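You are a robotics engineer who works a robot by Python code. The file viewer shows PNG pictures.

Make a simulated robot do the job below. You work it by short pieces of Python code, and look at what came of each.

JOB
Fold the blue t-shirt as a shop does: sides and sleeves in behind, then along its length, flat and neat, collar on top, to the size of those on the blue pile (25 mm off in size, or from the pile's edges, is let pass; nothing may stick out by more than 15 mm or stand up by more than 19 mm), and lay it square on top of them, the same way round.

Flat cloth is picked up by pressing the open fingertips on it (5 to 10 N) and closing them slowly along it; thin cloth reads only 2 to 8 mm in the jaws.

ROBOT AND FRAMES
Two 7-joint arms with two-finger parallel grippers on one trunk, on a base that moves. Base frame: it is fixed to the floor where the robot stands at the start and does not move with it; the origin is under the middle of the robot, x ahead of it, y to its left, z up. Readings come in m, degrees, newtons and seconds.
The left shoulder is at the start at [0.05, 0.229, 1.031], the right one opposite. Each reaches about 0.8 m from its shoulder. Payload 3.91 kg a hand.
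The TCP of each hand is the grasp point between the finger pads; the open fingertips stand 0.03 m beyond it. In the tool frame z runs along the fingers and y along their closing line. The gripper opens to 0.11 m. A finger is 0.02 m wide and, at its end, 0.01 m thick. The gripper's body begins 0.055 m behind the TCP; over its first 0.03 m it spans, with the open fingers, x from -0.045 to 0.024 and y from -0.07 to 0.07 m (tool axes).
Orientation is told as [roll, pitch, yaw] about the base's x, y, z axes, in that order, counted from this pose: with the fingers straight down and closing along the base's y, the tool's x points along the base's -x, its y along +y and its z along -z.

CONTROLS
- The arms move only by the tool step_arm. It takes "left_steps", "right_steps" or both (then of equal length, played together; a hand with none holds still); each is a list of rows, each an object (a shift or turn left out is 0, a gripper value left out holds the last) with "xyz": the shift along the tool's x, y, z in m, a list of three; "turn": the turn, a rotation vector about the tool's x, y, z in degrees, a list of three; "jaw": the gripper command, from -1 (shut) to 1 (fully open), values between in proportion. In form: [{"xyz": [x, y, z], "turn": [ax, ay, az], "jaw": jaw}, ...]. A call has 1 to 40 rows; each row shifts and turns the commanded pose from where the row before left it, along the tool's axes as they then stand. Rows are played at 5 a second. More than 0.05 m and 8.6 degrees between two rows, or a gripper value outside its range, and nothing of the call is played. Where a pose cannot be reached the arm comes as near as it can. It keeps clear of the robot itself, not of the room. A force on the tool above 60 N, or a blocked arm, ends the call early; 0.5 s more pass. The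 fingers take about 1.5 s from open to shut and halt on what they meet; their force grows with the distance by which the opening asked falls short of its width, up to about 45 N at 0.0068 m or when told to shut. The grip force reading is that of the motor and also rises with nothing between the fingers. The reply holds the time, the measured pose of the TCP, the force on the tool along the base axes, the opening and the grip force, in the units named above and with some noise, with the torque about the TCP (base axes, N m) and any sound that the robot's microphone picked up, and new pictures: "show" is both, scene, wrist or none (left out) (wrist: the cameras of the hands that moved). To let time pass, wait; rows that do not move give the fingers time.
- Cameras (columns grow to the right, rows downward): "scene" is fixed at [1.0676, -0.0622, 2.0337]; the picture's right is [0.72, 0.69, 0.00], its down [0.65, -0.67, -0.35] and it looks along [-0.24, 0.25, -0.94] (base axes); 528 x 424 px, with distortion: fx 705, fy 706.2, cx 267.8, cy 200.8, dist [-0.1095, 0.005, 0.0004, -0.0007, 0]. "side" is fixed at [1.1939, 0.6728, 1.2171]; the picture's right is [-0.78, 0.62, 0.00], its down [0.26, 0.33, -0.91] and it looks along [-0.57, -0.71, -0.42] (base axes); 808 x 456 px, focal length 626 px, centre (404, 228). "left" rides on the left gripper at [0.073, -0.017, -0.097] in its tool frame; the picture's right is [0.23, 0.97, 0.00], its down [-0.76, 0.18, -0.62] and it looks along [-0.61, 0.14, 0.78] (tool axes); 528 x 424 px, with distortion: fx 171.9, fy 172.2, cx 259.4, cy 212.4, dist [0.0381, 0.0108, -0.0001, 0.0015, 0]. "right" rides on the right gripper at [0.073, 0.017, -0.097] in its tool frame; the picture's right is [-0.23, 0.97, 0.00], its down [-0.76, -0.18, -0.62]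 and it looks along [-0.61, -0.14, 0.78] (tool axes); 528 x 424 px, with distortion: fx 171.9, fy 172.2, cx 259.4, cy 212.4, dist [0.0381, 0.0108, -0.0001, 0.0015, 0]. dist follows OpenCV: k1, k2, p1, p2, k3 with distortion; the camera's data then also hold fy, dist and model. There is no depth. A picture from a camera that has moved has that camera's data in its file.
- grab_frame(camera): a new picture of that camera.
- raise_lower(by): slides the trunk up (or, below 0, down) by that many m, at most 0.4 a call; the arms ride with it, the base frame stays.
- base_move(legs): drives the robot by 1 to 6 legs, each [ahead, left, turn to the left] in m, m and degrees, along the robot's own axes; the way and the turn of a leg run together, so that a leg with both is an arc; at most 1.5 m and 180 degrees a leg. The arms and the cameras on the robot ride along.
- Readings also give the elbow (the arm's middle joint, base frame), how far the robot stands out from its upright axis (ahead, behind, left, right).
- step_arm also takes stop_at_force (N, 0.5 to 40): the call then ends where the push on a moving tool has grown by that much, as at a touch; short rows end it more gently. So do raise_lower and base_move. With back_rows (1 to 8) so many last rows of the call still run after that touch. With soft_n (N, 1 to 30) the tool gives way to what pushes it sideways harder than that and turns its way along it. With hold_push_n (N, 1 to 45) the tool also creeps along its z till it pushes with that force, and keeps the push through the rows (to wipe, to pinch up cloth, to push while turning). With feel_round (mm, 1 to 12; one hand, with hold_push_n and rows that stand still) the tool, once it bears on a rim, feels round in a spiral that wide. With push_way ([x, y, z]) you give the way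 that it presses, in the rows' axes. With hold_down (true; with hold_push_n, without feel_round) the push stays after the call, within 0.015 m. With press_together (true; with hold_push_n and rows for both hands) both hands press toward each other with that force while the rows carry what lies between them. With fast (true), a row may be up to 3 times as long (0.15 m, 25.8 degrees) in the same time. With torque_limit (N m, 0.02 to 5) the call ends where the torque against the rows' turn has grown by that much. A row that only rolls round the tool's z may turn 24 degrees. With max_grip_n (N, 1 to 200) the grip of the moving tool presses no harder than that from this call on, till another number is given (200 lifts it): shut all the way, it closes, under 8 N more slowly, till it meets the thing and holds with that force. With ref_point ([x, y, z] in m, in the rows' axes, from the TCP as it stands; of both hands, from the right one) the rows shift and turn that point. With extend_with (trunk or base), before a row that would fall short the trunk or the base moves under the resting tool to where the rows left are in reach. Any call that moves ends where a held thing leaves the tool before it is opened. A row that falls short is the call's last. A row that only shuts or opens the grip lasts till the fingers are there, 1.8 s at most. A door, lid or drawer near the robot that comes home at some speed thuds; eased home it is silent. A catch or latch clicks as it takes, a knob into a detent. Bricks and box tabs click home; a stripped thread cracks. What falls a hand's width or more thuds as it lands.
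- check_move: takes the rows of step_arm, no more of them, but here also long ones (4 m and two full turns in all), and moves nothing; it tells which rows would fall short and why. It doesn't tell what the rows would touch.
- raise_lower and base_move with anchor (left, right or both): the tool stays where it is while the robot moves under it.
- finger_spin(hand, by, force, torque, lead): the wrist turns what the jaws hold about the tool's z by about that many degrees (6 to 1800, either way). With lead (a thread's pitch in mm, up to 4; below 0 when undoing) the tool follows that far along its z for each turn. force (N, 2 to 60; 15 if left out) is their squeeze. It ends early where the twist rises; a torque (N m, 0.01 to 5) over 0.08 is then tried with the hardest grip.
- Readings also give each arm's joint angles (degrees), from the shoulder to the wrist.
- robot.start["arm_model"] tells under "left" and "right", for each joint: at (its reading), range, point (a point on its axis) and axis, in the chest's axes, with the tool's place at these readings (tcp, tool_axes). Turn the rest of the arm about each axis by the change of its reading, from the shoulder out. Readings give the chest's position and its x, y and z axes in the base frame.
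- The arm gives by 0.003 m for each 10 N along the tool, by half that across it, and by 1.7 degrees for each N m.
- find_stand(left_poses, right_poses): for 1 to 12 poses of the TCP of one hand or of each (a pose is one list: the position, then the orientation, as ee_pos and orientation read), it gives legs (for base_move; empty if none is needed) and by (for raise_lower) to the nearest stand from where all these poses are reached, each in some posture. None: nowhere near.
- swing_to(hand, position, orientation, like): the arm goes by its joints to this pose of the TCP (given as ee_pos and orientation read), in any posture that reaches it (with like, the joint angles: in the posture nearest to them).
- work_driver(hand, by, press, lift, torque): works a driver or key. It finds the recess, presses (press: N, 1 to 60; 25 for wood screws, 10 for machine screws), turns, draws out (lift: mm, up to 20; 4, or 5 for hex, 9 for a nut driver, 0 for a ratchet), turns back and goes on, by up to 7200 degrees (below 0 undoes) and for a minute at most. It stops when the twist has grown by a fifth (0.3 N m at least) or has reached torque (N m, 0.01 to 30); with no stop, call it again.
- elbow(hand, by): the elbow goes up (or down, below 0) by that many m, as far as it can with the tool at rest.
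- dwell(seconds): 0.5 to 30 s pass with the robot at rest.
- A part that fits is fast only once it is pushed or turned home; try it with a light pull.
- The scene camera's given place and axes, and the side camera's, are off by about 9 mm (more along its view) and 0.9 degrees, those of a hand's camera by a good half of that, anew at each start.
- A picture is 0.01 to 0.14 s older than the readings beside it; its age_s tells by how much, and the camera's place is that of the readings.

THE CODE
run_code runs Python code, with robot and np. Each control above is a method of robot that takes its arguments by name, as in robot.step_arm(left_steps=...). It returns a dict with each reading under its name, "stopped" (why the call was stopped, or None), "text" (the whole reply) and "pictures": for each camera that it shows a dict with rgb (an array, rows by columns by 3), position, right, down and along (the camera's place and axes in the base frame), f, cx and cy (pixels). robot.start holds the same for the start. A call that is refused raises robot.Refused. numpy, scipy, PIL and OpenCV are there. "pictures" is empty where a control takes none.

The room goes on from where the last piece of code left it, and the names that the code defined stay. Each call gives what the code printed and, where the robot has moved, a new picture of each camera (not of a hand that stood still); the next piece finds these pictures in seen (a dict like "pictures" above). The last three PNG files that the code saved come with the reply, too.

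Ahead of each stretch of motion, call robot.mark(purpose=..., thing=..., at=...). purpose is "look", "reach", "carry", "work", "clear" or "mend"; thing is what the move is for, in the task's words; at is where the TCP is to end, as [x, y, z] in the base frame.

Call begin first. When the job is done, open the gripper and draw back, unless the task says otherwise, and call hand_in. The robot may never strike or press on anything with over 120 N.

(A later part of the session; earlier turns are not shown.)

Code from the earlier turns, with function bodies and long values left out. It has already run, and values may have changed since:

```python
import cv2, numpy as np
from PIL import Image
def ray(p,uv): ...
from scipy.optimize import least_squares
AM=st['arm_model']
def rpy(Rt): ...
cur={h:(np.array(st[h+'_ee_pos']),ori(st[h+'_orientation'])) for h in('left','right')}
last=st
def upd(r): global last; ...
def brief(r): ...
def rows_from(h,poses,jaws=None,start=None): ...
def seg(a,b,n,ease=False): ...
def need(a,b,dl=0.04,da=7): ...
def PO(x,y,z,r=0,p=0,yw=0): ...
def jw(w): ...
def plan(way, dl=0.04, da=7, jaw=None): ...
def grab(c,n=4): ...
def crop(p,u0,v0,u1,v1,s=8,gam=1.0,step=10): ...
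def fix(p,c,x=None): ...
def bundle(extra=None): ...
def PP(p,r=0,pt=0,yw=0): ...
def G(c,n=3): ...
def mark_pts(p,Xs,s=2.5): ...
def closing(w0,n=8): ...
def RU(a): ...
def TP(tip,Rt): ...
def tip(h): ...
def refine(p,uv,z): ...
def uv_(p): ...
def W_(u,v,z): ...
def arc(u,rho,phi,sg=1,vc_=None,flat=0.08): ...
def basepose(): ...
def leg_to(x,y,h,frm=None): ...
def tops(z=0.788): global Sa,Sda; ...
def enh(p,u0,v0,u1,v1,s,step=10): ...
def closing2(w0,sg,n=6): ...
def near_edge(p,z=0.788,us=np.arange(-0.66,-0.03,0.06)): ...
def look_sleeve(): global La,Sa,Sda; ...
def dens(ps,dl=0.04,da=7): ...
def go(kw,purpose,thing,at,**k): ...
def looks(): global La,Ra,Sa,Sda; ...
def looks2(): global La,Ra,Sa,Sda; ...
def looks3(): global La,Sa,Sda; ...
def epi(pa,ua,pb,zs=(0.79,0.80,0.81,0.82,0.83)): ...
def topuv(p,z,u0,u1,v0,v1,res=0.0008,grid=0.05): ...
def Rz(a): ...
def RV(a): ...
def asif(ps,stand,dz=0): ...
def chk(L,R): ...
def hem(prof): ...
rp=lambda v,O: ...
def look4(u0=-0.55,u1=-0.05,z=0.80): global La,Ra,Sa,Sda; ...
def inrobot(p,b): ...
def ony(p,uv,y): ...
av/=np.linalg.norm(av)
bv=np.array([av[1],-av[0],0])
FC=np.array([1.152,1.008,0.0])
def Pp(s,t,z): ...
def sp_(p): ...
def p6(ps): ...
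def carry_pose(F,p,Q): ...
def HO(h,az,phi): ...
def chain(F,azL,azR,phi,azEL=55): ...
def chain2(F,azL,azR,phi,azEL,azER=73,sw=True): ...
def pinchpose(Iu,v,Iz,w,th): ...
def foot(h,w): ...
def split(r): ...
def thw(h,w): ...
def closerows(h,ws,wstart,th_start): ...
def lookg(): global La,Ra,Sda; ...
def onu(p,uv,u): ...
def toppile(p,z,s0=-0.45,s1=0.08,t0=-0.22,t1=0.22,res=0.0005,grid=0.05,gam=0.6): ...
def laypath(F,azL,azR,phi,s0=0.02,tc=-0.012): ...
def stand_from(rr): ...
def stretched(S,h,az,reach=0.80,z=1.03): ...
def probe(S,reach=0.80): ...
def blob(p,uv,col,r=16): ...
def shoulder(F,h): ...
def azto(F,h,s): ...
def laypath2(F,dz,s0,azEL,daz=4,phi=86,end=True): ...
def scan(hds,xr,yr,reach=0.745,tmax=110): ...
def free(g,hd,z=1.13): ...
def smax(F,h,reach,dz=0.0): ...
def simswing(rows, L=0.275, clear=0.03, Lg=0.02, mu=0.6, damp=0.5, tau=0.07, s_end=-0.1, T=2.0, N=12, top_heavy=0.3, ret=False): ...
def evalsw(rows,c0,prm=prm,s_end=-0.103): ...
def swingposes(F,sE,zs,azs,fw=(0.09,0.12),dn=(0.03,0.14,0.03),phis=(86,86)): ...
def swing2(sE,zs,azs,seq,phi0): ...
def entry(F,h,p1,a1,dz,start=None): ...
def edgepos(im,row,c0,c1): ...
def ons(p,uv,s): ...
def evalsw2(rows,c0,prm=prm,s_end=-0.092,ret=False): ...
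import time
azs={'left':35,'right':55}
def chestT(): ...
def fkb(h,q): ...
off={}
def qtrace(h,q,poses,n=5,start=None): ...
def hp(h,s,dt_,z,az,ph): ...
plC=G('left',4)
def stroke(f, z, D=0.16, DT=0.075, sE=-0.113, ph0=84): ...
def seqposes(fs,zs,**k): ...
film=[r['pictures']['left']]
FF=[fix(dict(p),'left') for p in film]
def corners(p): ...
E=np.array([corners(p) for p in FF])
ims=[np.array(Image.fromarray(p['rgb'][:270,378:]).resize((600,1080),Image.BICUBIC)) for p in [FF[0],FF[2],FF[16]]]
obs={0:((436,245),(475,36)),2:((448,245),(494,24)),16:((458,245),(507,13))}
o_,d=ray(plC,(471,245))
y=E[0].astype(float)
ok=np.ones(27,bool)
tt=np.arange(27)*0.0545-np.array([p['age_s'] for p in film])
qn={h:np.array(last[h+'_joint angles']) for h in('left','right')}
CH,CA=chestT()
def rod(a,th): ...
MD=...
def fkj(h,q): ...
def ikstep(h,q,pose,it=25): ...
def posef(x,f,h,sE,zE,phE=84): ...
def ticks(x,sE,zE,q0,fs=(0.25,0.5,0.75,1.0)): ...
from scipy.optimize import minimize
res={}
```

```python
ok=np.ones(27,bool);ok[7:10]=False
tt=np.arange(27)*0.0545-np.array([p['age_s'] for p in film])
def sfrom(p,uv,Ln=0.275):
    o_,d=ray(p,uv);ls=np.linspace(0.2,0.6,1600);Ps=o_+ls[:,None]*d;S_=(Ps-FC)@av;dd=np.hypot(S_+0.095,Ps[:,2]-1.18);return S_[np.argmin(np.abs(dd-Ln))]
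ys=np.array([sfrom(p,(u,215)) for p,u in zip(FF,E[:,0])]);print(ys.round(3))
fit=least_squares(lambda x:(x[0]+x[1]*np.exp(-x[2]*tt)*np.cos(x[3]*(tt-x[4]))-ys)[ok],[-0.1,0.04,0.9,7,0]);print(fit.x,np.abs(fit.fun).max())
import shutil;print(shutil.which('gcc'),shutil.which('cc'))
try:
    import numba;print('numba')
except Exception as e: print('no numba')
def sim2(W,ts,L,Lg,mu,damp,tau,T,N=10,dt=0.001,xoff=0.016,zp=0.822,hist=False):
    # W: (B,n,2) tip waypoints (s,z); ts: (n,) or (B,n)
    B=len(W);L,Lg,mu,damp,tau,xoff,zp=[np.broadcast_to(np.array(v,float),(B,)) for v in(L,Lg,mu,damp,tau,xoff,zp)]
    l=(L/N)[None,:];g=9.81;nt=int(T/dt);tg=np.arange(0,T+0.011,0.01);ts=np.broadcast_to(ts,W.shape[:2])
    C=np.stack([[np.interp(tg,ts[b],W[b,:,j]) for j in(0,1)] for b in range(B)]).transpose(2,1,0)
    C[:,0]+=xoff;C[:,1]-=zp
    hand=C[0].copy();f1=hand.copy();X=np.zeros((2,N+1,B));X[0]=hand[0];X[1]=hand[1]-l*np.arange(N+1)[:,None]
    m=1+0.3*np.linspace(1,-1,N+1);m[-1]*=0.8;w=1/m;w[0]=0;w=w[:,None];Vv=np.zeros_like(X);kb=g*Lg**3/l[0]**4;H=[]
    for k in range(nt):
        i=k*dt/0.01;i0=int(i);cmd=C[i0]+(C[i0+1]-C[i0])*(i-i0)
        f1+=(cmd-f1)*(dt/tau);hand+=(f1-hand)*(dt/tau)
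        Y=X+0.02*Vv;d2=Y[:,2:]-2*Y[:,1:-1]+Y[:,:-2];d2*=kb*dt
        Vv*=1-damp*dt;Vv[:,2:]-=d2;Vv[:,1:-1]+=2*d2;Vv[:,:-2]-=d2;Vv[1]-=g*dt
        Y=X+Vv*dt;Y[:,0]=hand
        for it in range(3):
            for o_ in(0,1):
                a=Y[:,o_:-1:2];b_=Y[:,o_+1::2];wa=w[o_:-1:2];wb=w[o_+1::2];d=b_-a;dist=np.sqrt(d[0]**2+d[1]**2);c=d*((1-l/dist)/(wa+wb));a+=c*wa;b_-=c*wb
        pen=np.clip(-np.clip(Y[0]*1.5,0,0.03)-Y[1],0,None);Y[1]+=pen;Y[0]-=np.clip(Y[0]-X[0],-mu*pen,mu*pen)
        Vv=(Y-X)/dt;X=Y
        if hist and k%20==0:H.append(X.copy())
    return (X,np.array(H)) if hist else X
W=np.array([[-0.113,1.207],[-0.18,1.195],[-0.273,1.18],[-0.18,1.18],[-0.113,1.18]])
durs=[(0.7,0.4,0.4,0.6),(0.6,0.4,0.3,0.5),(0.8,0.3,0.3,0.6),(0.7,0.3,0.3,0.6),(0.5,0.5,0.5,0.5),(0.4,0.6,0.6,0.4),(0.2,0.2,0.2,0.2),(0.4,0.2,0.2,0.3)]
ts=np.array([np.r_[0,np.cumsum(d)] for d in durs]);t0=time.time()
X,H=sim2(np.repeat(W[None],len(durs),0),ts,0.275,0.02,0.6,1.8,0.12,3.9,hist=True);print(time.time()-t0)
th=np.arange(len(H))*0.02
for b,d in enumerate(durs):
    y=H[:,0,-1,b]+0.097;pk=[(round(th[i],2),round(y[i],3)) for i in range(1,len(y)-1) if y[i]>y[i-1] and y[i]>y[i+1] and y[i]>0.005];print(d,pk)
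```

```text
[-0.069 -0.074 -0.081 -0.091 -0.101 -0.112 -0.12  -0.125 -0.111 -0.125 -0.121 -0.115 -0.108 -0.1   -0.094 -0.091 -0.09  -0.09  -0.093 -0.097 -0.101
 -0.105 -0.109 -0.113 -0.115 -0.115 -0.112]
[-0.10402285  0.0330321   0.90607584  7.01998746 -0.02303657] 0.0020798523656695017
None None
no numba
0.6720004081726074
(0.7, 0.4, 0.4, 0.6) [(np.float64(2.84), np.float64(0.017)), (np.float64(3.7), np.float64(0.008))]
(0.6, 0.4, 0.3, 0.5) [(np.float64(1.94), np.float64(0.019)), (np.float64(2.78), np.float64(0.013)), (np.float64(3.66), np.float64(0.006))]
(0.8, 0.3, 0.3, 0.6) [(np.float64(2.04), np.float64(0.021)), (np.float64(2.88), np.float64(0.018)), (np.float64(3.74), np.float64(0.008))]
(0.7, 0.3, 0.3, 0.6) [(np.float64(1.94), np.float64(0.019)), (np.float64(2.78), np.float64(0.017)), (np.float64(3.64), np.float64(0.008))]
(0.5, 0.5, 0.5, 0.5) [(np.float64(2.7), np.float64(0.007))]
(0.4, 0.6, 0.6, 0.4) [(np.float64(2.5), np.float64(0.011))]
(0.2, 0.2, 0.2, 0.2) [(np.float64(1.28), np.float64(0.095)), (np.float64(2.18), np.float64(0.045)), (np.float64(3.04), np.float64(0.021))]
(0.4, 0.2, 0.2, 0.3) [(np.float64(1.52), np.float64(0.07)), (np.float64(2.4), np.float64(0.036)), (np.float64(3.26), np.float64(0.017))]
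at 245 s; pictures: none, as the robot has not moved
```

```python
def swpose(h,s,z):
    b=max(0,-0.113-s);k=np.clip((z-0.93)/0.17,0,1)
    ph=67+(82-67)*k-b*55*k;dt_=0.55*b*np.clip((z-1.0)/0.1,0,1)
    return hp(h,s,dt_,z,azs[h]-(70 if h=='left' else 40)*dt_/0.55,ph)
Sg=np.arange(-0.30,-0.1049,0.0075)[::-1];Zg=np.arange(0.92,1.245,0.02)
QT={}
for h in qn:
    T_=np.zeros((len(Sg),len(Zg),7));i0=2;j0=11
    q,e=ikstep(h,qn[h],swpose(h,Sg[i0],Zg[j0]))
    col={j0:q}
    for j in list(range(j0+1,len(Zg))): col[j]=ikstep(h,col[j-1],swpose(h,Sg[i0],Zg[j]))[0]
    for j in range(j0-1,-1,-1): col[j]=ikstep(h,col[j+1],swpose(h,Sg[i0],Zg[j]))[0]
    for j in col:
        T_[i0,j]=col[j]
        for rng in(range(i0+1,len(Sg)),range(i0-1,-1,-1)):
            q=col[j]
            for i in rng:
                q2,e=ikstep(h,q,swpose(h,Sg[i],Zg[j]))
                if e>1e-3: T_[i,j]=q;T_[i,j,3]=-20
                else: q=q2;T_[i,j]=q
    QT[h]=T_;print(h);print(Sg[[0,1,2,4,8,12,16,20,24]].round(3));print(T_[[0,1,2,4,8,12,16,20,24],11].round(0));print(T_[:4,:,3].round(0))
```

```text
left
[-0.105 -0.112 -0.12  -0.135 -0.165 -0.195 -0.225 -0.255 -0.285]
[[ 106.  -15. -116.   27. -124.   24.  -21.]
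 [ 108.  -13. -117.   32. -128.   26.  -15.]
 [ 108.  -13. -116.   34. -128.   27.  -15.]
 [ 109.  -13. -116.   36. -127.   28.  -15.]
 [ 111.  -14. -115.   39. -125.   30.  -16.]
 [ 112.  -16. -113.   41. -122.   32.  -18.]
 [ 113.  -18. -112.   42. -119.   33.  -21.]
 [ 114.  -20. -110.   41. -116.   34.  -24.]
 [ 108.  -21.  -94.  -20. -126.   41.  -32.]]
[[-20. -20.  19.  24.  27.  29.  31.  32.  32.  32.  30.  27.  23.  17. -20. -20. -20.]
 [ 16.  22.  26.  29.  32.  34.  35.  36.  36.  36.  34.  32.  29.  24.  17. -20. -20.]
 [ 24.  28.  31.  34.  36.  37.  38.  38.  38.  37.  36.  34.  31.  26.  20.  18.  18.]
 [ 29.  32.  35.  37.  39.  40.  40.  40.  39.  39.  37.  35.  32.  28.  22. -20. -20.]]
right
[-0.105 -0.112 -0.12  -0.135 -0.165 -0.195 -0.225 -0.255 -0.285]
[[ 101.   19.  -99.   27.  -96.   15.  105.]
 [ 102.   22. -102.   34. -104.   15.  116.]
 [ 103.   24. -103.   37. -108.   16.  121.]
 [ 104.   28. -104.   43. -112.   17.  126.]
 [ 107.   35. -104.   51. -116.   21.  130.]
 [ 109.   41. -105.   58. -117.   24.  131.]
 [ 111.   46. -105.   63. -116.   26.  129.]
 [ 113.   51. -106.   67. -113.   29.  127.]
 [ 115.   55. -106.   70. -111.   31.  124.]]
[[-20. -20.  19.  24.  27.  29.  31.  32.  32.  32.  30.  27.  23.  16. -20. -20. -20.]
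 [ 19.  24.  28.  31.  33.  35.  36.  37.  37.  37.  36.  34.  31.  26.  20. -20. -20.]
 [ 28.  31.  34.  36.  38.  39.  40.  41.  41.  40.  39.  37.  34.  31.  26.  18.  14.]
 [ 34.  37.  39.  41.  43.  43.  44.  44.  44.  43.  42.  40.  37.  34.  30.  24.  10.]]
at 245 s; pictures: none, as the robot has not moved
```

```python
from scipy.interpolate import RegularGridInterpolator as RGI
QI={h:RGI((Sg[::-1],Zg),QT[h][::-1],bounds_error=False,fill_value=None) for h in QT}
ENS=np.array([ # L,Lg,mu,damp,tau,xoff
 [0.265,0.018,0.6,2.8,0.13,0.014],[0.265,0.026,0.9,1.8,0.11,0.014],[0.275,0.02,0.4,2.3,0.14,0.014],
 [0.29,0.018,0.9,2.8,0.11,0.008],[0.29,0.026,0.5,1.8,0.135,0.008],[0.31,0.022,0.7,2.3,0.12,0.008]])
def jt(W):
    M=np.zeros((len(W),2*W.shape[1]-1,2));M[:,::2]=W;M[:,1::2]=(W[:,1:]+W[:,:-1])/2
    return np.max([np.abs(np.diff(QI[h](M),axis=1)).max(2) for h in QI],axis=0)
def runens(W,ens=ENS,hist=False):
    n=len(W);K_=W.shape[1];WW=np.repeat(W,len(ens),0);P=np.tile(ens,(n,1))
    return sim2(WW,np.arange(K_)*0.2,P[:,0],P[:,1],P[:,2],P[:,3],P[:,4],0.2*(K_-1)+0.6,xoff=P[:,5],dt=0.00125,hist=hist)
def cost(W,vt=8):
    X=runens(W);tp=X[0,-1].reshape(len(W),-1);tk=(X[0].max(0)-X[0,-1]).reshape(len(W),-1)
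    c=(np.clip(0.03-tp,0,None)*100)**1.5+(np.clip(tp-0.06,0,None)*100)+tk*100
    j=jt(W);return c.mean(1)+0.3*c.max(1)+(np.clip(j-vt,0,None)).sum(1)*1.5+0.05*np.abs(np.diff(W,axis=1)).sum((1,2))*10,tp,j.max(1)
def cem(mu_,sd,it=12,n=140,seed=0,vt=8,start=(-0.113,1.18)):
    rg=np.random.default_rng(seed);mu_=np.array(mu_,float);sd=np.array(sd,float)*np.ones_like(mu_);best=(1e9,)
    for k in range(it):
        U_=mu_+sd*rg.standard_normal((n,)+mu_.shape);U_[0]=mu_
        if k:U_[1]=best[1]
        U_[...,0]=np.clip(U_[...,0],-0.262,-0.111);U_[...,1]=np.clip(U_[...,1],0.94,1.2);U_[:,-1,1]=np.minimum(U_[:,-1,1],0.98)
        for i in range(1,U_.shape[1]): U_[:,i,1]=np.clip(U_[:,i,1],U_[:,i-1,1]-0.135,U_[:,i-1,1]+0.135)
        W=np.concatenate([np.tile(start,(n,1,1)),U_],1);c,tp,j=cost(W,vt);i=np.argsort(c)
        if c[i[0]]<best[0]: best=(c[i[0]],U_[i[0]].copy(),tp[i[0]],j[i[0]])
        el=U_[i[:n//8]];mu_=el.mean(0);sd=0.4*sd+0.6*(el.std(0)+0.0015)
    return best,mu_,sd
t0=time.time()
m4=[(-0.16,1.17),(-0.24,1.16),(-0.17,1.15),(-0.12,1.15),(-0.17,1.15),(-0.25,1.15),(-0.17,1.15),(-0.118,1.15),(-0.113,1.13),(-0.113,1.0),(-0.12,0.95)]
b4,mu4,sd4=cem(m4,[0.012,0.02],it=14);print(time.time()-t0);print(b4[0],b4[1].round(3).T,b4[2].round(3),b4[3])
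```

```text
24.480674028396606
42.56012733669257 [[-0.149 -0.195 -0.134 -0.153 -0.232 -0.257 -0.168 -0.118 -0.13  -0.116 -0.143]
 [ 1.194  1.184  1.166  1.138  1.156  1.158  1.167  1.148  1.134  1.061  0.975]] [-0.078 -0.045 -0.056 -0.059 -0.029 -0.03 ] 10.795819339563252
at 245 s; pictures: none, as the robot has not moved
```

```python
def peaks(seq,start=(-0.113,1.18),extra=2):
    W=np.array([[start]+seq+[seq[-1]]*extra]);X,H=runens(W,hist=True);th=np.arange(len(H))*0.025
    y=H[:,0,-1];i0=int(len(seq)*0.2/0.025);i=i0+y[i0:].argmax(0);print(' peak s',y[i,range(6)].round(3),'t after rows',(th[i]-0.2*len(seq)).round(2),'jmax',jt(W).max().round(1))
z=1.16
for D_ in(0.11,0.14):
    e=-0.116;m_=e-0.42*D_;b=e-D_;print(D_)
    B2=[(m_,z),(b,z)];F2_=[(m_,z),(e,z)]
    peaks(B2+F2_);peaks((B2+F2_)*2);peaks((B2+F2_)*3)
    peaks(B2+F2_+[(e,z)]+B2+F2_)
    peaks(B2+[(b,z)]+F2_+B2+F2_)
# descent timing for the 4-stroke
D_=0.14;e=-0.116;m_=e-0.42*D_;b=e-D_;z=1.15;B2=[(m_,z),(b,z)];F2_=[(m_,z),(e,z)]
for tail in([(e,z),(e,1.015),(e,0.95)],[(e,1.1),(e,0.97),(e,0.95)],[(e,1.06),(e,0.96),(e,0.95)],[(e,1.015),(e,0.95),(e,0.95)]):
    W=np.array([[(-0.113,1.18)]+(B2+F2_)*2+tail]);c,tp,j=cost(W);print(tail,tp.round(3),j)
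```

```text
0.11
 peak s [-0.059 -0.029 -0.055 -0.054 -0.047 -0.049] t after rows [0.5  0.45 0.53 0.5  0.53 0.53] jmax 16.4
 peak s [-0.049 -0.003 -0.041 -0.046 -0.027 -0.038] t after rows [0.52 0.48 0.55 0.52 0.58 0.58] jmax 16.4
 peak s [-0.047  0.005 -0.038 -0.047 -0.024 -0.04 ] t after rows [0.55 0.5  0.57 0.55 0.6  0.6 ] jmax 16.4
 peak s [-0.052 -0.01  -0.043 -0.043 -0.026 -0.032] t after rows [0.47 0.43 0.5  0.47 0.5  0.53] jmax 16.4
 peak s [-0.048 -0.003 -0.04  -0.042 -0.023 -0.032] t after rows [0.5  0.45 0.53 0.53 0.53 0.55] jmax 16.4
0.14
 peak s [-0.048 -0.011 -0.043 -0.041 -0.031 -0.034] t after rows [0.5  0.45 0.53 0.5  0.53 0.53] jmax 18.2
 peak s [-0.035  0.02  -0.025 -0.031 -0.007 -0.021] t after rows [0.52 0.5  0.55 0.52 0.58 0.58] jmax 18.2
 peak s [-0.034  0.026 -0.023 -0.032 -0.004 -0.025] t after rows [0.55 0.52 0.57 0.55 0.6  0.6 ] jmax 18.2
 peak s [-0.039  0.012 -0.028 -0.027 -0.006 -0.013] t after rows [0.47 0.43 0.5  0.47 0.5  0.53] jmax 18.2
 peak s [-0.035  0.02  -0.024 -0.026 -0.002 -0.014] t after rows [0.5  0.45 0.53 0.53 0.53 0.55] jmax 18.2
[(-0.116, 1.15), (-0.116, 1.015), (-0.116, 0.95)] [[-0.059  0.008 -0.024 -0.046  0.011 -0.095]] [19.78034093]
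[(-0.116, 1.1), (-0.116, 0.97), (-0.116, 0.95)] [[-0.049  0.015 -0.05  -0.114 -0.108 -0.165]] [19.78034093]
[(-0.116, 1.06), (-0.116, 0.96), (-0.116, 0.95)] [[-0.088 -0.066 -0.104 -0.159 -0.143 -0.189]] [19.78034093]
[(-0.116, 1.015), (-0.116, 0.95), (-0.116, 0.95)] [[-0.131 -0.125 -0.143 -0.19  -0.175 -0.218]] [19.78034093]
at 245 s; pictures: none, as the robot has not moved
```

```python
import itertools
W=np.array([[-0.113,1.207],[-0.18,1.195],[-0.273,1.18],[-0.18,1.18],[-0.113,1.18]])
durs=[d for d in itertools.product((0.2,0.3,0.4,0.5,0.6,0.8),(0.2,0.3,0.4,0.5,0.6),(0.2,0.3,0.4,0.5,0.6),(0.2,0.3,0.4,0.5,0.6)) if sum(d)<2.15]
ts=np.array([np.r_[0,np.cumsum(d)] for d in durs])
for tau in(0.09,0.125):
    X,H=sim2(np.repeat(W[None],len(durs),0),ts,0.285,0.02,0.6,1.8,tau,3.3,hist=True);th=np.arange(len(H))*0.02
    y=H[:,0,-1]+0.097;mod=0.033*np.exp(-0.906*(th-2.38))*np.cos(7.02*(th-2.38));w_=(th>=2.4)
    er=np.sqrt(((y[w_]-mod[w_,None])**2).mean(0));print('tau',tau)
    for i in np.argsort(er)[:14]: print('  ',durs[i],round(sum(durs[i]),1),er[i].round(4),'max',y[:,i].max().round(3))
# per-joint deltas per half row of the rehearsal
L,R=seqposes([0.21,0.42,0.71,1,0.71,0.42,0.21,0],[1.2,1.195,1.187,1.18,1.18,1.18,1.18,1.18])
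q00={'left':[109.5,-18.4,-109.7,18.1,-112.3,25.5,-38.6],'right':[105.6,16.7,-96.0,22.4,-89.2,19.3,96.0]}
for h,P in(('left',L),('right',R)):
    Q,e=qtrace(h,q00[h],P,n=2,start=hp(h,-0.113,0,1.207,azs[h],84));print(np.diff(Q,axis=0).round(1))
```

```text
tau 0.09
   (0.2, 0.4, 0.3, 0.3) 1.2 0.0024 max 0.053
   (0.4, 0.2, 0.6, 0.6) 1.8 0.0026 max 0.029
   (0.3, 0.2, 0.4, 0.3) 1.2 0.0027 max 0.065
   (0.2, 0.4, 0.3, 0.2) 1.1 0.0029 max 0.08
   (0.4, 0.2, 0.2, 0.5) 1.3 0.0032 max 0.052
   (0.3, 0.3, 0.3, 0.4) 1.3 0.0033 max 0.05
   (0.3, 0.4, 0.6, 0.6) 1.9 0.0036 max 0.026
   (0.3, 0.3, 0.3, 0.3) 1.2 0.0036 max 0.069
   (0.4, 0.2, 0.2, 0.4) 1.2 0.0042 max 0.064
   (0.3, 0.3, 0.2, 0.4) 1.2 0.0042 max 0.067
   (0.3, 0.2, 0.4, 0.2) 1.1 0.0043 max 0.091
   (0.4, 0.2, 0.3, 0.5) 1.4 0.0045 max 0.042
   (0.4, 0.2, 0.5, 0.6) 1.7 0.0045 max 0.024
   (0.8, 0.6, 0.4, 0.3) 2.1 0.0047 max 0.036
tau 0.125
   (0.2, 0.4, 0.2, 0.3) 1.1 0.0017 max 0.06
   (0.3, 0.2, 0.3, 0.3) 1.1 0.002 max 0.067
   (0.2, 0.4, 0.2, 0.2) 1.0 0.0023 max 0.078
   (0.3, 0.3, 0.2, 0.3) 1.1 0.0025 max 0.067
   (0.3, 0.2, 0.3, 0.2) 1.0 0.0029 max 0.082
   (0.3, 0.3, 0.2, 0.2) 1.0 0.0031 max 0.082
   (0.3, 0.3, 0.2, 0.4) 1.2 0.0033 max 0.05
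   (0.2, 0.3, 0.4, 0.2) 1.1 0.0035 max 0.057
   (0.3, 0.2, 0.4, 0.2) 1.1 0.0037 max 0.069
   (0.8, 0.6, 0.3, 0.4) 2.1 0.0039 max 0.024
   (0.3, 0.2, 0.3, 0.4) 1.2 0.0041 max 0.049
   (0.2, 0.4, 0.2, 0.4) 1.2 0.0042 max 0.042
   (0.8, 0.5, 0.5, 0.2) 2.0 0.0045 max 0.03
   (0.3, 0.3, 0.6, 0.6) 1.8 0.0047 max 0.023
[[ 3.7  3.1 -2.4 13.  -5.2  3.3 11.9]
 [ 2.2  0.   0.4  5.9 -0.6  2.5  3.2]
 [ 2.  -1.4  1.3  4.9  1.   2.8  1.6]
 [ 1.4 -2.6  1.8  2.1  2.4  2.3 -0.7]
 [-1.7  2.9 -2.5 -1.  -3.9 -2.5  2.8]
 [-2.3  1.9 -2.1 -3.5 -3.1 -2.9  1.3]
 [-2.2  0.5 -1.1 -4.5 -1.2 -2.5 -0.5]
 [-2.9 -0.7 -0.6 -7.4  0.7 -3.2 -3.3]]
[[  4.4  11.2  -8.1  18.1 -10.8   1.2  18.7]
 [  3.1   7.5  -2.2  10.3  -4.3   2.7   5.8]
 [  3.3   8.8  -1.2  10.1  -0.9   4.    0.8]
 [  3.    7.7  -0.6   7.1   2.    4.1  -3.1]
 [ -3.4  -7.3   0.2  -6.2  -3.5  -4.8   4.7]
 [ -3.7  -8.3   0.7  -9.   -1.5  -4.6   2. ]
 [ -3.   -7.    1.   -9.2   2.5  -3.4  -2.9]
 [ -4.3  -9.1   4.5 -14.1  10.7  -2.7 -14.6]]
at 245 s; pictures: none, as the robot has not moved
```

```python
sE=-0.117;zE=1.155;PHE=82
def armpose(h,f,D_,DT,da,dp,z=zE): return hp(h,sE-D_*f,DT*f,z,azs[h]+da*f,PHE+dp*f)
q0={h:ikstep(h,qn[h],armpose(h,0,0,0,0,0))[0] for h in qn};print(q0)
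def armticks(h,D_,DT,da,dp,fm):
    q=q0[h];Q=[q];err=0
    for f in(fm/2,fm,(1+fm)/2,1): q,e=ikstep(h,q,armpose(h,f,D_,DT,da,dp),it=12);Q.append(q);err=max(err,e)
    Q=np.array(Q);return (np.abs(np.diff(Q,axis=0)).max() if err<1e-4 and Q[:,1].min()>-20.5 and Q[:,3].min()>18 else 99),Q
t0=time.time()
for D_,DT in((0.15,0.08),(0.15,0.10),(0.17,0.10),(0.17,0.12),(0.19,0.12),(0.19,0.14)):
    for h in qn:
        o_=sorted((armticks(h,D_,DT,da,dp,fm)[0].round(1) if hasattr(armticks(h,D_,DT,da,dp,fm)[0],'round') else 99,da,dp,fm) for da in(0,-8,-16,-24,-30) for dp in(0,-8,-16,-24) for fm in(0.42,0.5))
        print(D_,DT,h,[tuple(float(v) for v in a) for a in o_[:3]])
print(time.time()-t0)
```

```text
{'left': array([ 109.25802082,  -13.17847797, -115.61044997,   32.46138262, -125.3620533 ,   27.09143116,  -17.98836731]), 'right': array([ 103.70219661,   22.94966847, -101.17426984,   34.6676928 , -103.47360458,   16.70303162,  115.40734497])}
0.15 0.08 left [(6.2, -16.0, -8.0, 0.5), (6.2, -8.0, 0.0, 0.42), (6.6, -16.0, -8.0, 0.42)]
0.15 0.08 right [(9.0, 0.0, -24.0, 0.5), (9.6, -8.0, -24.0, 0.42), (9.6, 0.0, -16.0, 0.42)]
0.15 0.1 left [(6.1, -24.0, 0.0, 0.5), (6.5, -24.0, 0.0, 0.42), (16.2, -24.0, -8.0, 0.5)]
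0.15 0.1 right [(8.4, -8.0, -24.0, 0.5), (8.4, 0.0, -16.0, 0.42), (9.1, -8.0, -16.0, 0.42)]
0.17 0.1 left [(6.4, -16.0, 0.0, 0.42), (7.1, -24.0, 0.0, 0.42), (7.3, -16.0, 0.0, 0.5)]
0.17 0.1 right [(9.7, -8.0, -24.0, 0.42), (9.9, 0.0, -24.0, 0.5), (10.2, -16.0, -24.0, 0.42)]
0.17 0.12 left [(99.0, -30.0, -24.0, 0.42), (99.0, -30.0, -24.0, 0.5), (99.0, -30.0, -16.0, 0.42)]
0.17 0.12 right [(9.4, -8.0, -24.0, 0.5), (9.7, 0.0, -24.0, 0.5), (9.8, -16.0, -24.0, 0.42)]
0.19 0.12 left [(12.4, -30.0, 0.0, 0.5), (13.3, -30.0, 0.0, 0.42), (99.0, -30.0, -24.0, 0.42)]
0.19 0.12 right [(10.4, -8.0, -24.0, 0.42), (10.8, 0.0, -24.0, 0.5), (11.1, -16.0, -24.0, 0.42)]
0.19 0.14 left [(99.0, -30.0, -24.0, 0.42), (99.0, -30.0, -24.0, 0.5), (99.0, -30.0, -16.0, 0.42)]
0.19 0.14 right [(9.8, -16.0, -24.0, 0.42), (10.2, -8.0, -24.0, 0.42), (10.2, -8.0, -24.0, 0.5)]
5.870599269866943
at 245 s; pictures: none, as the robot has not moved
```

```python
ENS=np.array([ # L,Lg,mu,damp,tau,xoff, row stretch
 [0.265,0.018,0.6,2.2,0.125,0.016,1.0],[0.265,0.024,0.9,1.8,0.10,0.016,1.15],[0.275,0.02,0.4,1.8,0.135,0.016,1.25],[0.275,0.02,0.7,1.8,0.12,0.016,1.0],
 [0.29,0.018,0.9,2.2,0.11,0.012,1.1],[0.29,0.024,0.5,1.8,0.13,0.012,1.0],[0.305,0.022,0.7,2.0,0.12,0.012,1.2],[0.31,0.022,0.7,1.8,0.11,0.012,1.0]])
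def runens(W,ens=ENS,hist=False,ns=8):
    n=len(W);K_=W.shape[1];WW=np.repeat(W,len(ens),0);P=np.tile(ens,(n,1))
    d=np.full((len(P),K_-1),0.2);d[:,:ns]*=P[:,6:7];ts=np.c_[np.zeros(len(P)),np.cumsum(d,1)]
    return sim2(WW,ts,P[:,0],P[:,1],P[:,2],P[:,3],P[:,4],ts.max()+0.6,xoff=P[:,5],dt=0.00125,hist=hist)
D_=0.18;m_=sE-0.45*D_;b=sE-D_
S8=np.array([m_,b,m_,sE]*2)
def build(U_):
    n=len(U_);W=np.zeros((n,12,2));W[:,0]=(-0.113,1.18);W[:,1:9,0]=S8;W[:,1:,1]=U_[:,:11];W[:,9:,0]=U_[:,11:14];return W
def cost2(U_):
    W=build(U_);X=runens(W);tp=X[0,-1].reshape(len(W),-1);tk=(X[0].max(0)-X[0,-1]).reshape(len(W),-1)
    c=(np.clip(0.035-tp,0,None)*100)**1.5+(np.clip(tp-0.065,0,None)*100)+tk*100
    return c.mean(1)+0.2*c.max(1)+8*np.abs(np.diff(W[:,:9,1],axis=1)).sum(1),tp
mu_=np.r_[1.17,[1.155]*7,1.15,1.02,0.95,-0.113,-0.115,-0.12];sd=np.r_[[0.012]*8,0.02,0.02,0.01,0.002,0.004,0.01]
lo=np.r_[[1.12]*8,1.0,0.95,0.94,-0.13,-0.16,-0.2];hi=np.r_[[1.185]*8,1.19,1.15,0.98,-0.112,-0.113,-0.118]
c,tp=cost2(mu_[None]);print(c,tp.round(3))
rg=np.random.default_rng(1);best=(1e9,);t0=time.time()
for k in range(14):
    U_=np.clip(mu_+sd*rg.standard_normal((110,14)),lo,hi);U_[0]=mu_
    for i in range(1,11): U_[:,i]=np.clip(U_[:,i],U_[:,i-1]-0.14,U_[:,i-1]+0.14)
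    c,tp=cost2(U_);i=np.argsort(c)
    if c[i[0]]<best[0]: best=(c[i[0]],U_[i[0]].copy(),tp[i[0]])
    el=U_[i[:14]];mu_=el.mean(0);sd=0.4*sd+0.6*(el.std(0)+0.001)
print(time.time()-t0,best[0],best[1].round(3),best[2].round(3));print(mu_.round(3),cost2(mu_[None]))
```

```text
[17.14727458] [[ 0.006 -0.005 -0.027  0.018  0.017  0.021  0.026 -0.066]]
29.477399110794067 6.5248768603606955 [ 1.175  1.171  1.163  1.149  1.15   1.148  1.18   1.12   1.164  1.024  0.94  -0.113 -0.113 -0.119] [ 0.011  0.008 -0.02   0.018  0.032  0.032  0.031  0.052]
[ 1.175  1.171  1.161  1.153  1.156  1.146  1.175  1.121  1.164  1.025  0.94  -0.112 -0.114 -0.118] (array([6.61382841]), array([[ 0.01057437,  0.00636088, -0.02011635,  0.0175917 ,  0.03108555,  0.03190307,  0.03214843,  0.04596481]]))
at 245 s; pictures: none, as the robot has not moved
```

```python
lo=np.r_[[1.07]*8,1.0,0.95,0.935,-0.13,-0.16,-0.2];hi=np.r_[[1.2]*8,1.2,1.15,0.98,-0.114,-0.114,-0.12]
sd=np.r_[[0.015]*8,0.02,0.02,0.01,0.002,0.004,0.01];best=(1e9,);t0=time.time()
for k in range(22):
    U_=np.clip(mu_+sd*rg.standard_normal((110,14)),lo,hi);U_[0]=np.clip(mu_,lo,hi)
    for i in range(1,11): U_[:,i]=np.clip(U_[:,i],U_[:,i-1]-0.14,U_[:,i-1]+0.14)
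    c,tp=cost2(U_);i=np.argsort(c)
    if c[i[0]]<best[0]: best=(c[i[0]],U_[i[0]].copy(),tp[i[0]])
    el=U_[i[:14]];mu_=el.mean(0);sd=0.5*sd+0.5*(el.std(0)+0.002)
print(time.time()-t0,best[0],best[1].round(3),best[2].round(3));print(mu_.round(3),cost2(mu_[None]))
```

```text
46.50420165061951 6.341221162446811 [ 1.172  1.178  1.162  1.17   1.174  1.172  1.192  1.106  1.162  1.025  0.935 -0.114 -0.116 -0.12 ] [ 0.012  0.009 -0.018  0.019  0.035  0.033  0.034  0.059]
[ 1.18   1.172  1.168  1.165  1.167  1.16   1.181  1.102  1.168  1.029  0.935 -0.114 -0.114 -0.12 ] (array([6.37353822]), array([[ 0.01206247,  0.0084256 , -0.01937596,  0.01890229,  0.03429608,  0.03190768,  0.0336633 ,  0.05516683]]))
at 245 s; pictures: none, as the robot has not moved
```

```python
fs=[0.45,1,0.45,0,0.45,1,0.45,0];zz=[1.175,1.17,1.162,1.155,1.155,1.15,1.172,1.122]
PRM={'left':(0.195,0.108,-19,0),'right':(0.178,0.104,-8,-22)}
PS={}
for h in qn:
    PS[h]=[armpose(h,f,*PRM[h],z=z) for f,z in zip(fs,zz)]+[hp(h,-0.114,0,1.16,azs[h],82),hp(h,-0.114,0,1.025,azs[h],73),hp(h,-0.12,0,0.94,azs[h],66)]
    P2=[];a=cur[h]
    for b_ in PS[h]: P2+=seg(a,b_,2);a=b_
    Q,e=qtrace(h,qn[h],P2,n=1,start=cur[h]);print(h,round(e,5),np.abs(np.diff(Q,axis=0)).max(1).round(1),Q.min(0).round(),Q.max(0).round())
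    print([round(float(np.linalg.norm(r_['xyz'])),3) for r_ in rows_from(h,PS[h])])
print([round(float(np.linalg.norm(a[0]+0.03*a[1][:,2]-b_[0]-0.03*b_[1][:,2])),3) for a,b_ in zip(PS['left'],PS['right'])])
print(chk(PS['left'],PS['right']))
```

```text
left 0.0 [9.7 5.5 3.4 3.6 3.8 2.6 4.6 7.8 8.3 5.  3.2 3.6 3.4 5.1 4.3 5.2 6.4 7.7 4.9 5.4 3.8 6.7] [  92.  -20. -120.   25. -135.   26.  -26.] [ 117.  -12. -110.   50. -118.   29.   -4.]
[0.1, 0.117, 0.118, 0.096, 0.096, 0.117, 0.119, 0.108, 0.038, 0.13, 0.082]
right 0.0 [13.   8.1  8.4  8.5  9.2  9.   7.4 10.6 11.   7.   8.3  8.4  7.6  7.5  9.4  9.   9.5  9.7  7.2  4.8  4.2  7.7] [  89.   20. -106.   29. -115.   14.  104.] [118.  49. -98.  58. -92.  50. 129.]
[0.093, 0.11, 0.111, 0.091, 0.091, 0.11, 0.111, 0.106, 0.038, 0.13, 0.082]
[0.183, 0.182, 0.183, 0.185, 0.183, 0.182, 0.183, 0.185, 0.185, 0.185, 0.185]
every row is in reach
at 245 s; pictures: scene, side
```

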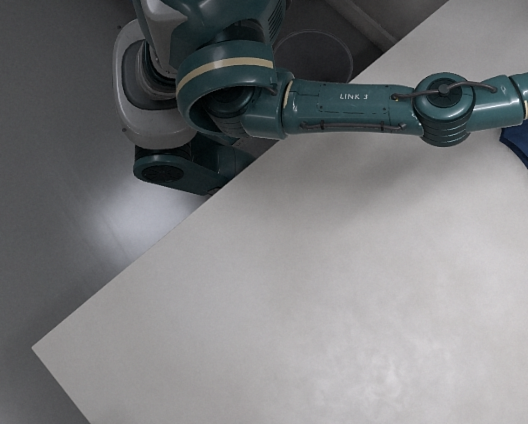

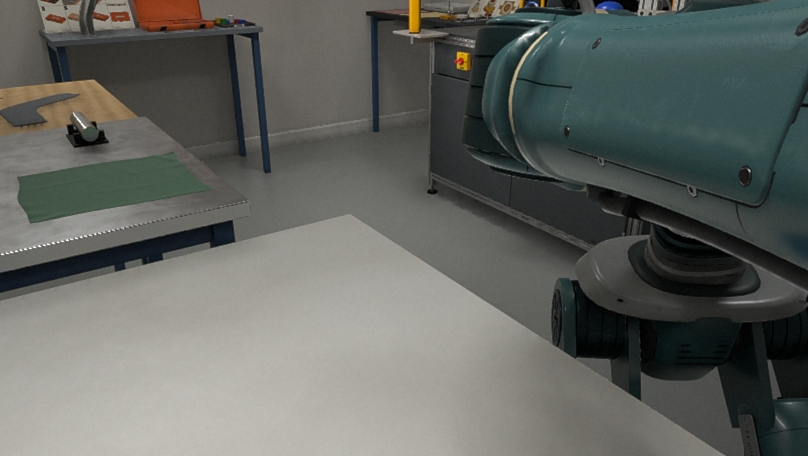

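```python
r=upd(robot.dwell(seconds=1.0));T0=r['time']
kw={'left_steps':rows_from('left',PS['left']),'right_steps':rows_from('right',PS['right'])}
robot.mark(purpose='carry',thing='blue t-shirt',at=[float(v) for v in PS['right'][-1][0]])
r=upd(robot.step_arm(**kw,fast=True));brief(r);print('took',r['time']-T0)
print(sp_(tip('left')),sp_(tip('right')))
pl=G('left');pr=G('right')
def big(p,g=0.7): return Image.fromarray(((p['rgb']/255.)**g*255).astype(np.uint8)).resize((1056,848),Image.BICUBIC)
big(pl).save('l.png');big(pr).save('r.png')
toppile(pl,0.825).save('t.png')
```

```text
stopped None t 249.9 base [0.4545, 0.3875, 50.8] chest [0.4537, 0.3863, 1.0789]
  left [1.0038, 0.9063, 0.9526] [-66.3, 0.0, 125.4] F [0.5, -0.4, 0.1] w 0.0066 gf 35.9 q [90.8, -17.4, -117.7, 24.1, -119.6, 26.0, -27.3]
  right [1.1884, 0.8462, 0.9519] [-66.4, -0.1, 145.3] F [-0.3, -0.2, -0.5] w 0.0048 gf 45.3 q [87.0, 19.5, -98.0, 27.2, -93.1, 17.2, 100.7]
took 3.8000000000000114
[-0.1187 -0.0954  0.9405] [-0.118   0.0903  0.9399]
at 250 s; pictures: scene, right, left, side, l.png, r.png, t.png
```

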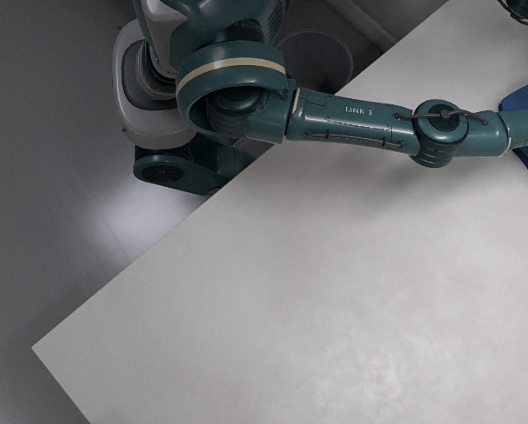

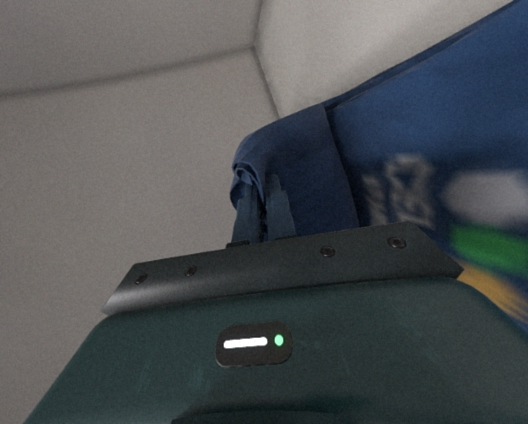

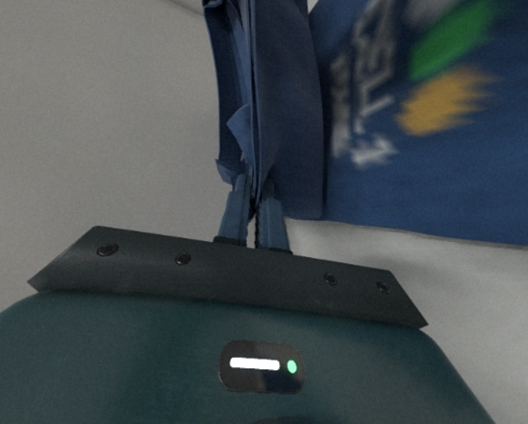

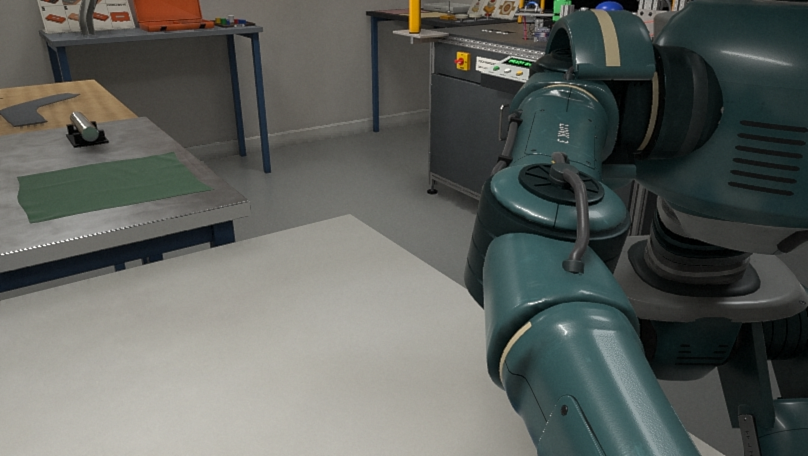

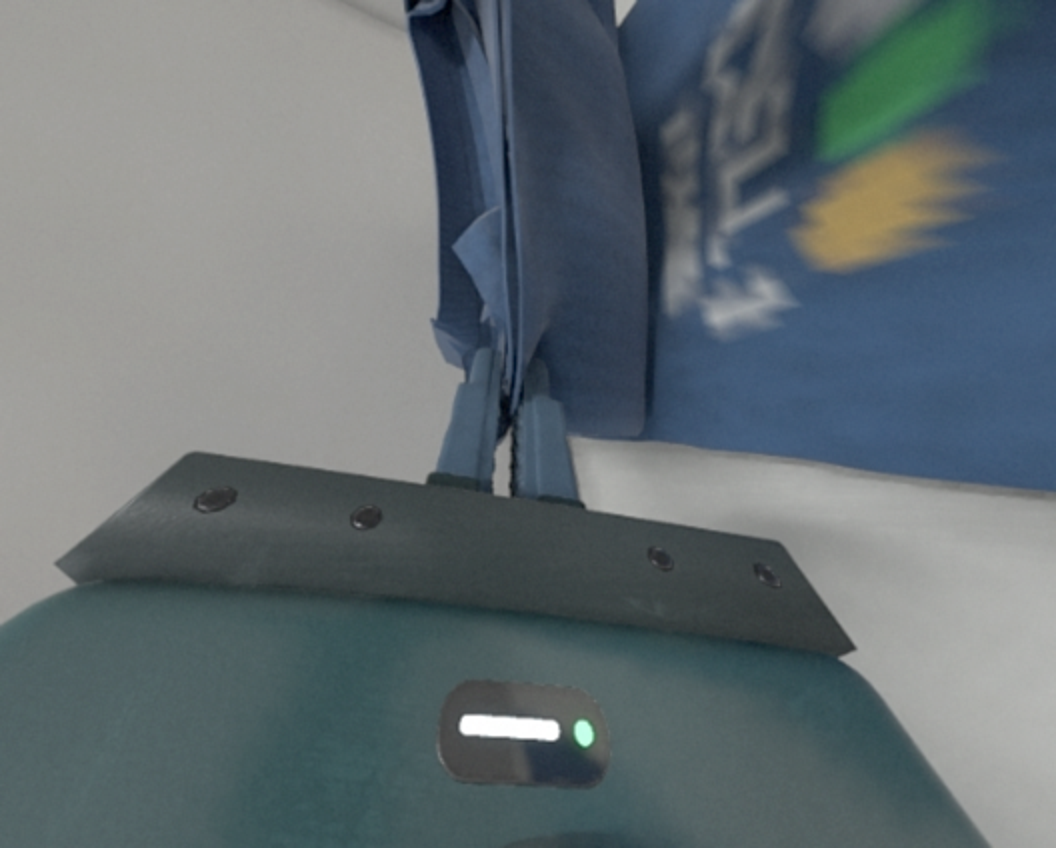

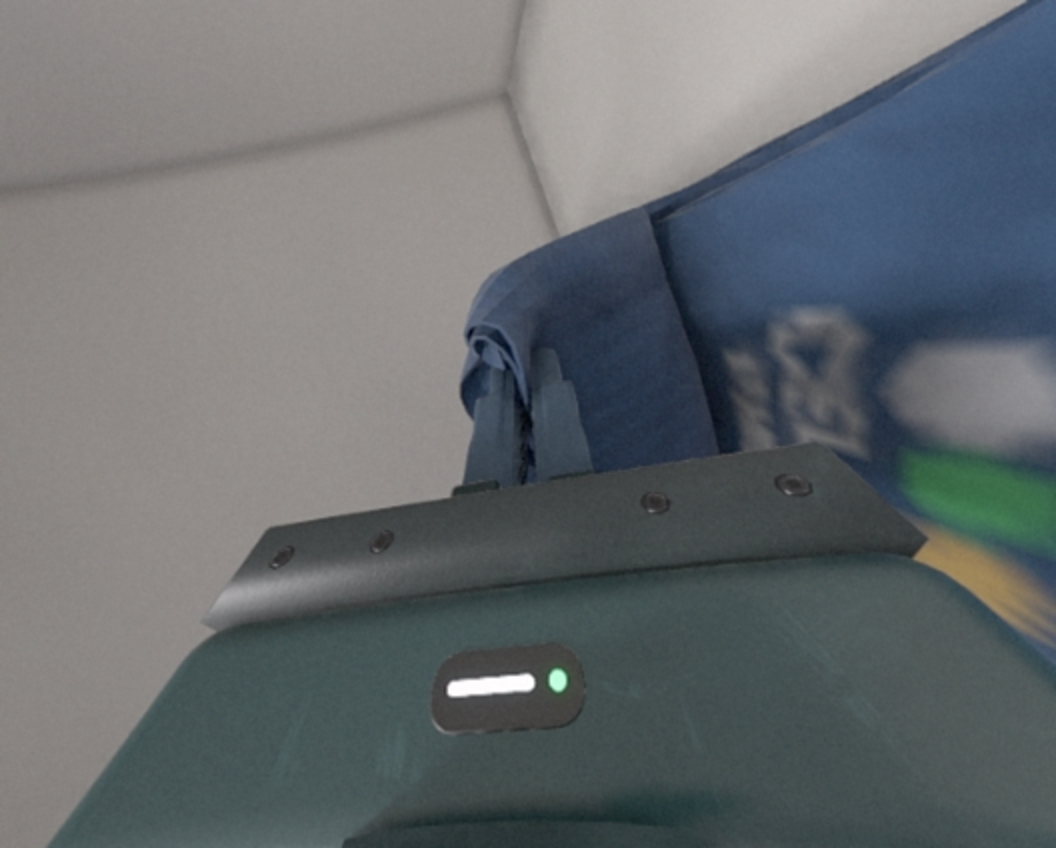

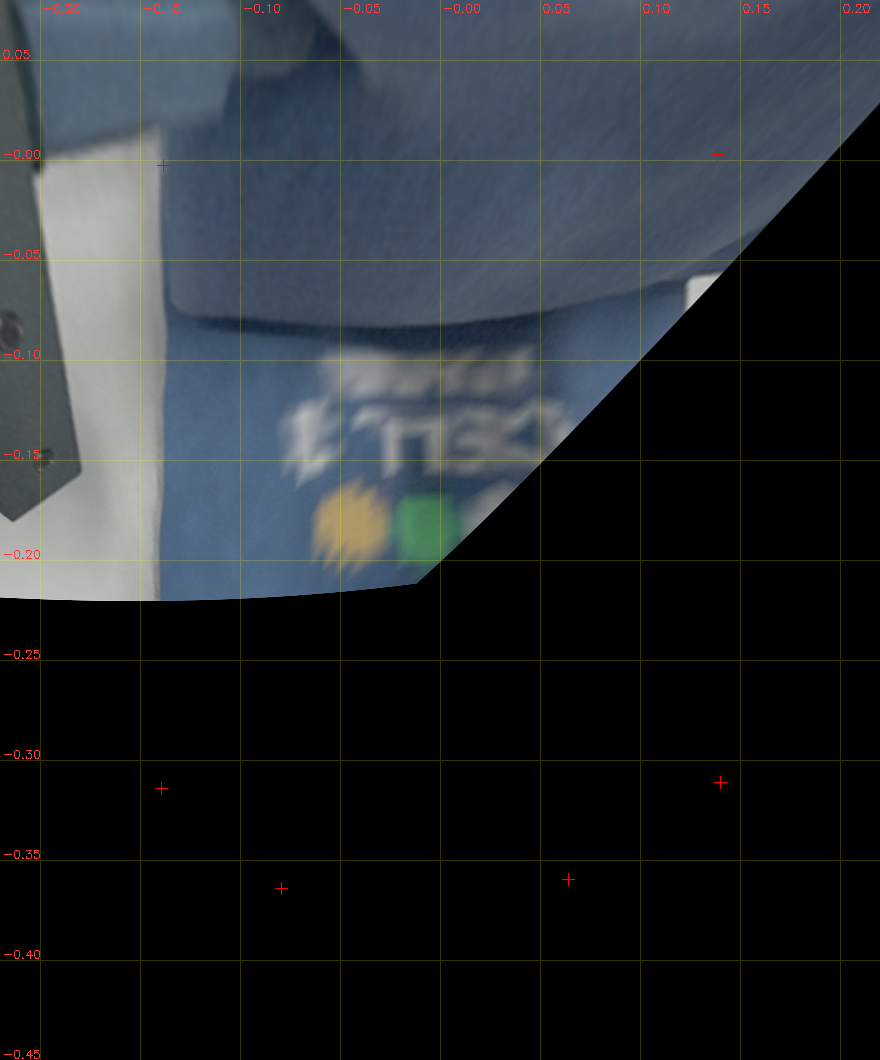

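```python
path_=[(-0.14,0.928,63,37,57),(-0.165,0.91,59,39,60),(-0.19,0.892,56,42,63),(-0.21,0.878,53,44,66),(-0.225,0.868,51,45,68)]
L=[hp('left',s,0,z,al,p) for s,z,p,al,ar in path_];R=[hp('right',s,0,z,ar,p) for s,z,p,al,ar in path_]
r=go({'left_steps':rows_from('left',L),'right_steps':rows_from('right',R)},'carry','blue t-shirt',R[-1][0])
print(sp_(tip('left')),sp_(tip('right')))
pl=G('left');pr=G('right')
big(pl).save('l.png');big(pr).save('r.png')
Image.fromarray(np.hstack([np.array(toppile(p,0.83,s0=-0.35,s1=0.12)) for p in(pl,pr)])).save('t.png')
```

```text
stopped None t 252.2 base [0.4545, 0.3875, 50.8] chest [0.4536, 0.3863, 1.0792]
  left [0.9777, 0.8046, 0.8858] [-50.7, -0.4, 134.7] F [0.4, 0.5, 0.0] w 0.0064 gf 35.9 q [91.6, -19.8, -115.2, 40.7, -120.3, 50.7, -13.7]
  right [1.1625, 0.7446, 0.8875] [-51.0, -0.2, 157.8] F [-0.4, 0.5, -0.8] w 0.0048 gf 44.6 q [86.9, 41.9, -99.5, 56.5, -81.1, 28.1, 84.7]
[-0.2248 -0.0967  0.8668] [-0.2257  0.0888  0.8686]
at 252 s; pictures: scene, right, left, side, l.png, r.png, t.png
```

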